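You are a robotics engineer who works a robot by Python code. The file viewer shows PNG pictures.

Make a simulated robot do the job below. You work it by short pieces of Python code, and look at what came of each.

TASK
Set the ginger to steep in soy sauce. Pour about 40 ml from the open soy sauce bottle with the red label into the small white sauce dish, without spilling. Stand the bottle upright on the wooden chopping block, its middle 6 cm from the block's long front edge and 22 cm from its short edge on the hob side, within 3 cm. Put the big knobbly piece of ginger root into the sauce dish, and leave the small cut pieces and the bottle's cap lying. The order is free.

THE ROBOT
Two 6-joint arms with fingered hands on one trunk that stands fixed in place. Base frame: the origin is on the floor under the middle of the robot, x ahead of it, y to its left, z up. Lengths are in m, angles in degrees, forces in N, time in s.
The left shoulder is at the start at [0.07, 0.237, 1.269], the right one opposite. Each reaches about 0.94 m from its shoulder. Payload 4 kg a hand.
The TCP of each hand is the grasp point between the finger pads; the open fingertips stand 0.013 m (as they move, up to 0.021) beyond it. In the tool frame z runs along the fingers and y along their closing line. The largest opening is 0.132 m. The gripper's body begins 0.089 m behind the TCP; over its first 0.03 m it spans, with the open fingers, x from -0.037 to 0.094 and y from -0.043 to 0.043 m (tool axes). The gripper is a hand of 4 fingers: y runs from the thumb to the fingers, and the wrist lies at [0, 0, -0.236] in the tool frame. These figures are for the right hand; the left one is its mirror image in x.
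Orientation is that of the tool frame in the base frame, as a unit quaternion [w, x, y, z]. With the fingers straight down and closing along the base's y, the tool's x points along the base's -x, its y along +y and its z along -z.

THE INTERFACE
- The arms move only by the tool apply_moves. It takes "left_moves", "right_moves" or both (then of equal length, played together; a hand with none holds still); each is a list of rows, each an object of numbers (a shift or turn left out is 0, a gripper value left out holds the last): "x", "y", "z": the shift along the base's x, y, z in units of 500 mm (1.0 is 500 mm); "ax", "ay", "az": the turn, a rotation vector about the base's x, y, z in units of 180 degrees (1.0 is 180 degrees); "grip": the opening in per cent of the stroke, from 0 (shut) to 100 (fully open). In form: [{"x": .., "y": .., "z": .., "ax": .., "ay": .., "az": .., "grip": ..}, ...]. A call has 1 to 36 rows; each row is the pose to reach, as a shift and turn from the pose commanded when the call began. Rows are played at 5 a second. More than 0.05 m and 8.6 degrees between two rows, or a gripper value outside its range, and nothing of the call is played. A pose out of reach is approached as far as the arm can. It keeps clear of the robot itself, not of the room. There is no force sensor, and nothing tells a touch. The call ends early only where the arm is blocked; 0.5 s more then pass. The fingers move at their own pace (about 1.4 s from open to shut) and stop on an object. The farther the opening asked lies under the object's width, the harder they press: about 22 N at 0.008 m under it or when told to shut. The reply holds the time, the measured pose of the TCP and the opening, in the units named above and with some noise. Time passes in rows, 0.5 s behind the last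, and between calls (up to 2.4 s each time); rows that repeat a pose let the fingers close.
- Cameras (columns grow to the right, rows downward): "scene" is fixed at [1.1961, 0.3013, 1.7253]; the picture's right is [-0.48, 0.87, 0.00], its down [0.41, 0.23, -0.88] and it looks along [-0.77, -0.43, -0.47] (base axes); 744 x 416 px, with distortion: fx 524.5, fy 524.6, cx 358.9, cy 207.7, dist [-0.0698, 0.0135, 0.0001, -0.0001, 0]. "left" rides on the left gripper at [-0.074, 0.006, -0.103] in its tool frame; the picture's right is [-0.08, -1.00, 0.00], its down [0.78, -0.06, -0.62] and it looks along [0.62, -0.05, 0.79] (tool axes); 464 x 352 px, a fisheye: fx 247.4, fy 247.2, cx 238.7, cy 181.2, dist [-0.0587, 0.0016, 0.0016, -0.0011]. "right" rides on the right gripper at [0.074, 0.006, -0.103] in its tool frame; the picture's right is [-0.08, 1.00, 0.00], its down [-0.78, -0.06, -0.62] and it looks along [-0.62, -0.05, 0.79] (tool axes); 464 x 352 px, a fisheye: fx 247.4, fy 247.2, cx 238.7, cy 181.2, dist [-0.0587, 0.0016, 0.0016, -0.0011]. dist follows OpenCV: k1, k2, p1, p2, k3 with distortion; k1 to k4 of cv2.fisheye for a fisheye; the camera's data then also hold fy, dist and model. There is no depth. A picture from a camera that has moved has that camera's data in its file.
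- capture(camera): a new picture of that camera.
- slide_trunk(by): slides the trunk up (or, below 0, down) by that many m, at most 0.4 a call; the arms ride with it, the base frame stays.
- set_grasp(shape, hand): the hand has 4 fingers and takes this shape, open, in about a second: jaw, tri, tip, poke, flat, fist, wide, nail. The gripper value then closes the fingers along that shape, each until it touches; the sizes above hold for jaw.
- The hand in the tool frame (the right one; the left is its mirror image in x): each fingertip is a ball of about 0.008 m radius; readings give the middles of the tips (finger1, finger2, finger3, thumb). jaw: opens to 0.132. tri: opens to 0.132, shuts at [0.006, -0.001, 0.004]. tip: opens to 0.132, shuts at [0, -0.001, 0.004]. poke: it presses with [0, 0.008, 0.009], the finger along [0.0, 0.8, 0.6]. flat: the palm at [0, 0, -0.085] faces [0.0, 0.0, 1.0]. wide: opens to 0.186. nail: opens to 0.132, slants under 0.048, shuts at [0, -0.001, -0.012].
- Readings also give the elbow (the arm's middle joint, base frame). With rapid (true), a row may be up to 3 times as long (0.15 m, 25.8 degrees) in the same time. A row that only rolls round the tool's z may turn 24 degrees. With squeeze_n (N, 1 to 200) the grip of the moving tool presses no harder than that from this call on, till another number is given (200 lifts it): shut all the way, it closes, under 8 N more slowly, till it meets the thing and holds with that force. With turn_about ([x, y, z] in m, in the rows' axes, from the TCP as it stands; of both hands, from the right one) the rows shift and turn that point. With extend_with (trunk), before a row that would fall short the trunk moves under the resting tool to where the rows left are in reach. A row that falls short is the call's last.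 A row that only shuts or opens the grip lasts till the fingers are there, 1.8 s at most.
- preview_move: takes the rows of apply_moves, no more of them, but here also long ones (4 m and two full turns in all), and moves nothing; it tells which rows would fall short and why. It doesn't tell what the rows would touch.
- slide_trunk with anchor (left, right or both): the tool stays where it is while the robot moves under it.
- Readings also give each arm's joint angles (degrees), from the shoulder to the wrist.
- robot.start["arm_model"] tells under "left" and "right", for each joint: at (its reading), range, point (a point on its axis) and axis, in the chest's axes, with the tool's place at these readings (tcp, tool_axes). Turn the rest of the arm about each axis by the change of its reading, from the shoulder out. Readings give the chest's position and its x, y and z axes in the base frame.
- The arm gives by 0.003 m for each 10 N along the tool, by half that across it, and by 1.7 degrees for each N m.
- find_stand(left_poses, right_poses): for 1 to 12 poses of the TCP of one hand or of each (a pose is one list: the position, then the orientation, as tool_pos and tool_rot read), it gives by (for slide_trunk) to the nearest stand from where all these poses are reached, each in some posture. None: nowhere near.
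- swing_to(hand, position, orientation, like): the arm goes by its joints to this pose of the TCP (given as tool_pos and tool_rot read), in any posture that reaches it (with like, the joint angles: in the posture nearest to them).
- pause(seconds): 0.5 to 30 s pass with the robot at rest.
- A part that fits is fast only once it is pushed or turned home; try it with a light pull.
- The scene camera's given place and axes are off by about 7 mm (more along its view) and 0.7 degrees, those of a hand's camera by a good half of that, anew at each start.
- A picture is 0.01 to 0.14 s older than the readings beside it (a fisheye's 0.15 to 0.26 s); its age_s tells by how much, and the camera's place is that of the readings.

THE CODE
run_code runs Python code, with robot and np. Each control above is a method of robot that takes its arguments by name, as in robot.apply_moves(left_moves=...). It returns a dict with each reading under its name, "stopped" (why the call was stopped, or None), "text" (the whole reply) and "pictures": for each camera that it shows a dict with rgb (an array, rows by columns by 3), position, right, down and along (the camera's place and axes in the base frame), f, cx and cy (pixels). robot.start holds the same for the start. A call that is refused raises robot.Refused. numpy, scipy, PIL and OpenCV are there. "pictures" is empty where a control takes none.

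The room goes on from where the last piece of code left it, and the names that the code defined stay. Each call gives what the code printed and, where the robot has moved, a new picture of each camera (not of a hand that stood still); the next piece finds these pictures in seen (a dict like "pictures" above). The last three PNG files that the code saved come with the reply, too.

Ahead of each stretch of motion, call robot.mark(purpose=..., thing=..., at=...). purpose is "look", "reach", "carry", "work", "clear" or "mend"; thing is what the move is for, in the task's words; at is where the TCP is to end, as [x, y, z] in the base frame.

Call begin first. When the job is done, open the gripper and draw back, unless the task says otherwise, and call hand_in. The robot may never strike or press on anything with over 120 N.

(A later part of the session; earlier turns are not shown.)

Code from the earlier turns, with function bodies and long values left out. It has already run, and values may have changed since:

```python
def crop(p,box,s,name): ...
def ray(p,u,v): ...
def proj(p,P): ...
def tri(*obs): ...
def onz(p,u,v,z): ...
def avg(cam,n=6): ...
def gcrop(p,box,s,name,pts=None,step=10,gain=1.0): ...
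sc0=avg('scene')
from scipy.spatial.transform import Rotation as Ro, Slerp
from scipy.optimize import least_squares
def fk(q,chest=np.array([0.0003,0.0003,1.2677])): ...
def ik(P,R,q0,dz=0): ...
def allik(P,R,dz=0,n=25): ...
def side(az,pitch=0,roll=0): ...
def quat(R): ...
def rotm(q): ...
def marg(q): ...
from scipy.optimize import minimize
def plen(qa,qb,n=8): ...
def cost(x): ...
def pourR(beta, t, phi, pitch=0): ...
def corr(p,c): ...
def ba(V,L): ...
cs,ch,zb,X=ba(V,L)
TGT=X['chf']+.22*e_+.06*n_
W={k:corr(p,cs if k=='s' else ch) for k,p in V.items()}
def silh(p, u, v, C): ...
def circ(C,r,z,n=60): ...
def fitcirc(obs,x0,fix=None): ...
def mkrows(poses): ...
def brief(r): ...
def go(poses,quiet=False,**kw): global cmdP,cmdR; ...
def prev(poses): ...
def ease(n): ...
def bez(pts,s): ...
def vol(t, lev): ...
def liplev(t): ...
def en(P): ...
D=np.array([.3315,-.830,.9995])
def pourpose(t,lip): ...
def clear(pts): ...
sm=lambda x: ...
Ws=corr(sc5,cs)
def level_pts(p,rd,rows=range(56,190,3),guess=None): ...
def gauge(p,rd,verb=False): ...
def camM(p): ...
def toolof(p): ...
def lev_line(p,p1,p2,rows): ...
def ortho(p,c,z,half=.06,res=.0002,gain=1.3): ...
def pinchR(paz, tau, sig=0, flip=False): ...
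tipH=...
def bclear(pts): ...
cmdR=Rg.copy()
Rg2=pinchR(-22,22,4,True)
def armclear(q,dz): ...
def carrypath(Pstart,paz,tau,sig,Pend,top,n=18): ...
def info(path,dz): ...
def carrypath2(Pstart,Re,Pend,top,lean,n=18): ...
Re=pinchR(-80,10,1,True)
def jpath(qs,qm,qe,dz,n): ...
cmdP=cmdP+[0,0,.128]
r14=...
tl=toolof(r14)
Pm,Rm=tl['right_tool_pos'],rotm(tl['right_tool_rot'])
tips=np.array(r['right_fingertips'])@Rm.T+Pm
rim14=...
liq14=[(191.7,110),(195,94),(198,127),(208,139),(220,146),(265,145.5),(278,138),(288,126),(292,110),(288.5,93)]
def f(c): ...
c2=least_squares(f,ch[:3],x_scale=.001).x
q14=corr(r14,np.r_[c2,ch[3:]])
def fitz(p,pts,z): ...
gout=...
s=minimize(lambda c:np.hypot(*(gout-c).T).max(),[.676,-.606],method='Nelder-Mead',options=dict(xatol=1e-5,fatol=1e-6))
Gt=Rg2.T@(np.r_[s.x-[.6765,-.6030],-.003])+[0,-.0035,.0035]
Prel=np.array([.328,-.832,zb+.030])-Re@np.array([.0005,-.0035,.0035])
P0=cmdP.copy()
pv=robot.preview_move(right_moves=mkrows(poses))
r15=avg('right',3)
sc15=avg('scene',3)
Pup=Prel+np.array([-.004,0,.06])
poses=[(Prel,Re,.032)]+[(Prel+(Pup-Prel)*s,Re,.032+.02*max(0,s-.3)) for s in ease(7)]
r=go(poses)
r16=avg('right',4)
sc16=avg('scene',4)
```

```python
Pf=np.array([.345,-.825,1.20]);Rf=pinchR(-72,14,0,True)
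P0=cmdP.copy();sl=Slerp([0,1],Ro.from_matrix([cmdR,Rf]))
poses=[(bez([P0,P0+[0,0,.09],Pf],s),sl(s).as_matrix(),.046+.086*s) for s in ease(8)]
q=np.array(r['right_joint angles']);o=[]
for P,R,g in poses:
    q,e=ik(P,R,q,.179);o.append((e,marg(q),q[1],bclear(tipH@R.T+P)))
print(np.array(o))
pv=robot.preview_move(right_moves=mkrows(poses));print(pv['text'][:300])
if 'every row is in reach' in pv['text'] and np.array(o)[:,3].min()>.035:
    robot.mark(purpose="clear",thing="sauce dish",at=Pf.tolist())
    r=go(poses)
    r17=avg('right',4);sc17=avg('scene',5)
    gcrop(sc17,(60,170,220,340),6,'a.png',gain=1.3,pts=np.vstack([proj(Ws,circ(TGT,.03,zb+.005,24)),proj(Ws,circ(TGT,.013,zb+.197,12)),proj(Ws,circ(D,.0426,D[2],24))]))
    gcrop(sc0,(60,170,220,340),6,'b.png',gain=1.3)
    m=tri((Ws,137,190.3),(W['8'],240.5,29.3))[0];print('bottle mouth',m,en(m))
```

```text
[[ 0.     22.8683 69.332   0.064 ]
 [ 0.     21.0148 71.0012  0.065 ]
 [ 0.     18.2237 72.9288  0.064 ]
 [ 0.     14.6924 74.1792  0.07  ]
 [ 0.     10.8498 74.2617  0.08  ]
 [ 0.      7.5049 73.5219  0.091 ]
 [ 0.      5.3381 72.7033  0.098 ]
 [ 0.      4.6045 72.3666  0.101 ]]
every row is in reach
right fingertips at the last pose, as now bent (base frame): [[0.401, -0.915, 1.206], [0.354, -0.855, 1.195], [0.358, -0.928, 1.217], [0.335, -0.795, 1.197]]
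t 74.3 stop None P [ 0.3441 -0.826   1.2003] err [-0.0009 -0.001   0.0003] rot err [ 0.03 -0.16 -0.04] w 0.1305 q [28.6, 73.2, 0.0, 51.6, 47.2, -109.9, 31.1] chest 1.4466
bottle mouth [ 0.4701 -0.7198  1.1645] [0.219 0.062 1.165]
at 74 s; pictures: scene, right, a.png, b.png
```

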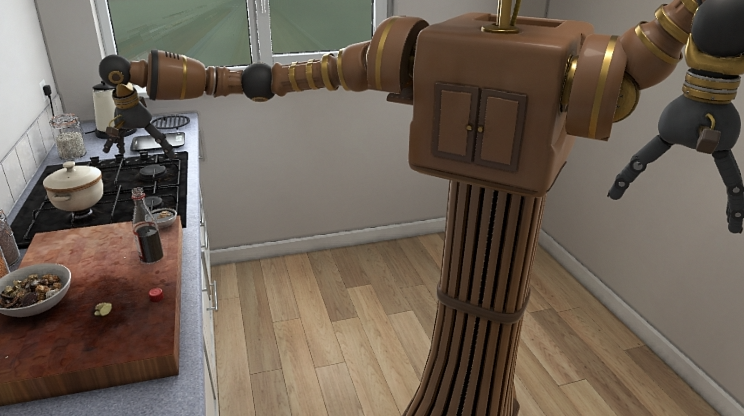

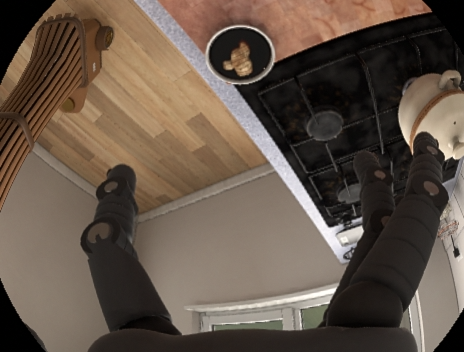

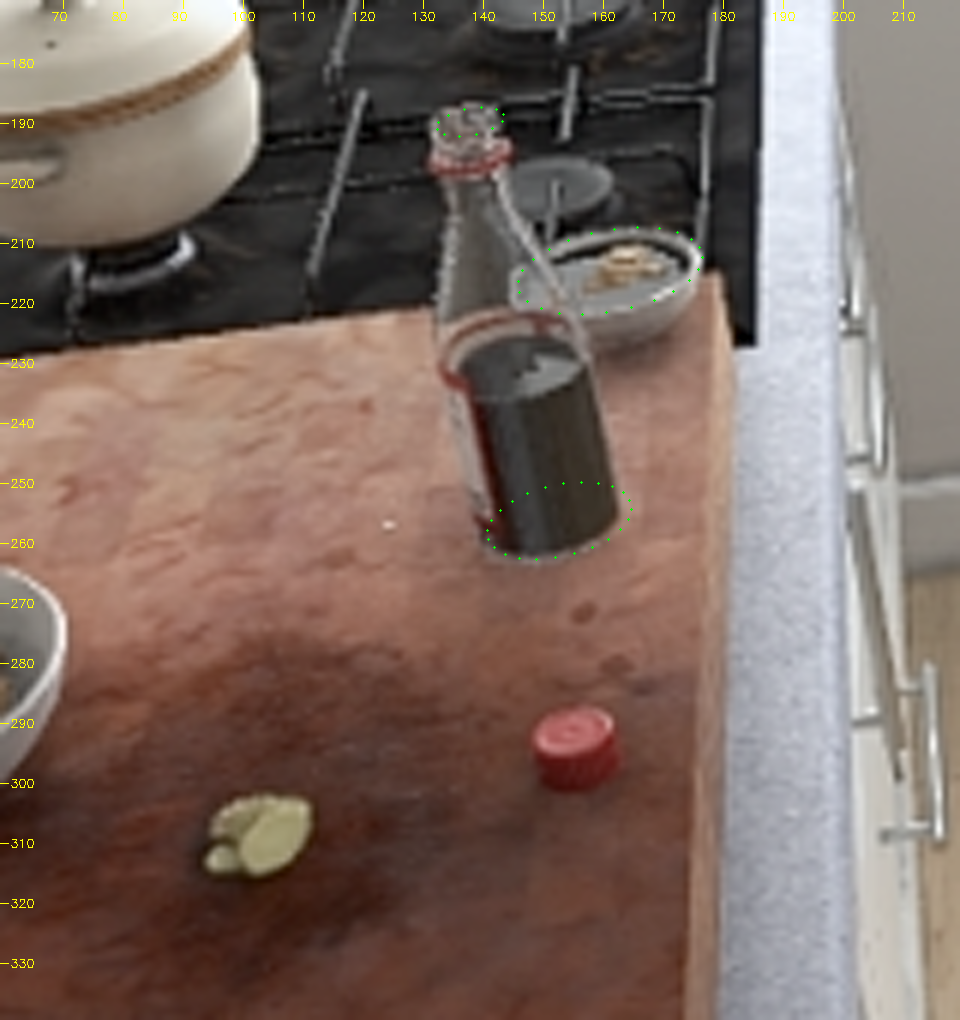

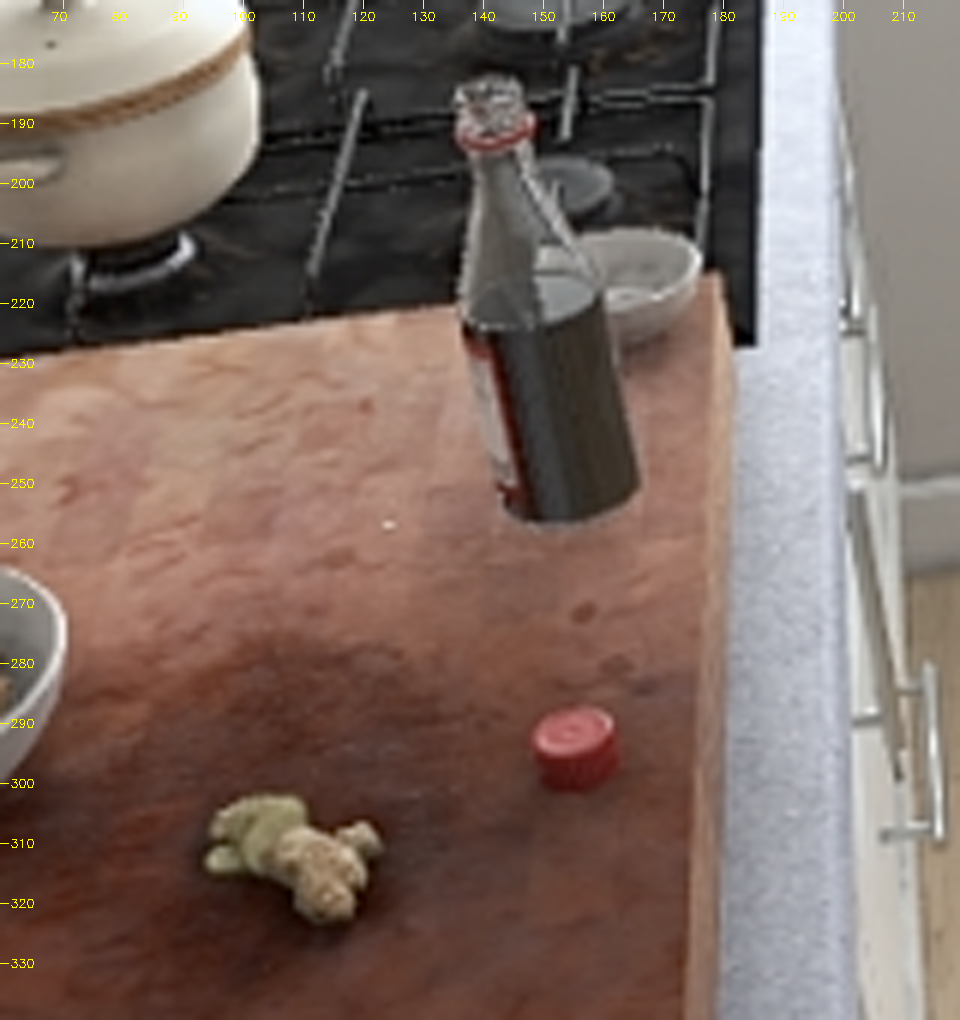

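Request:
hand_in()

```text
Handed in.
```

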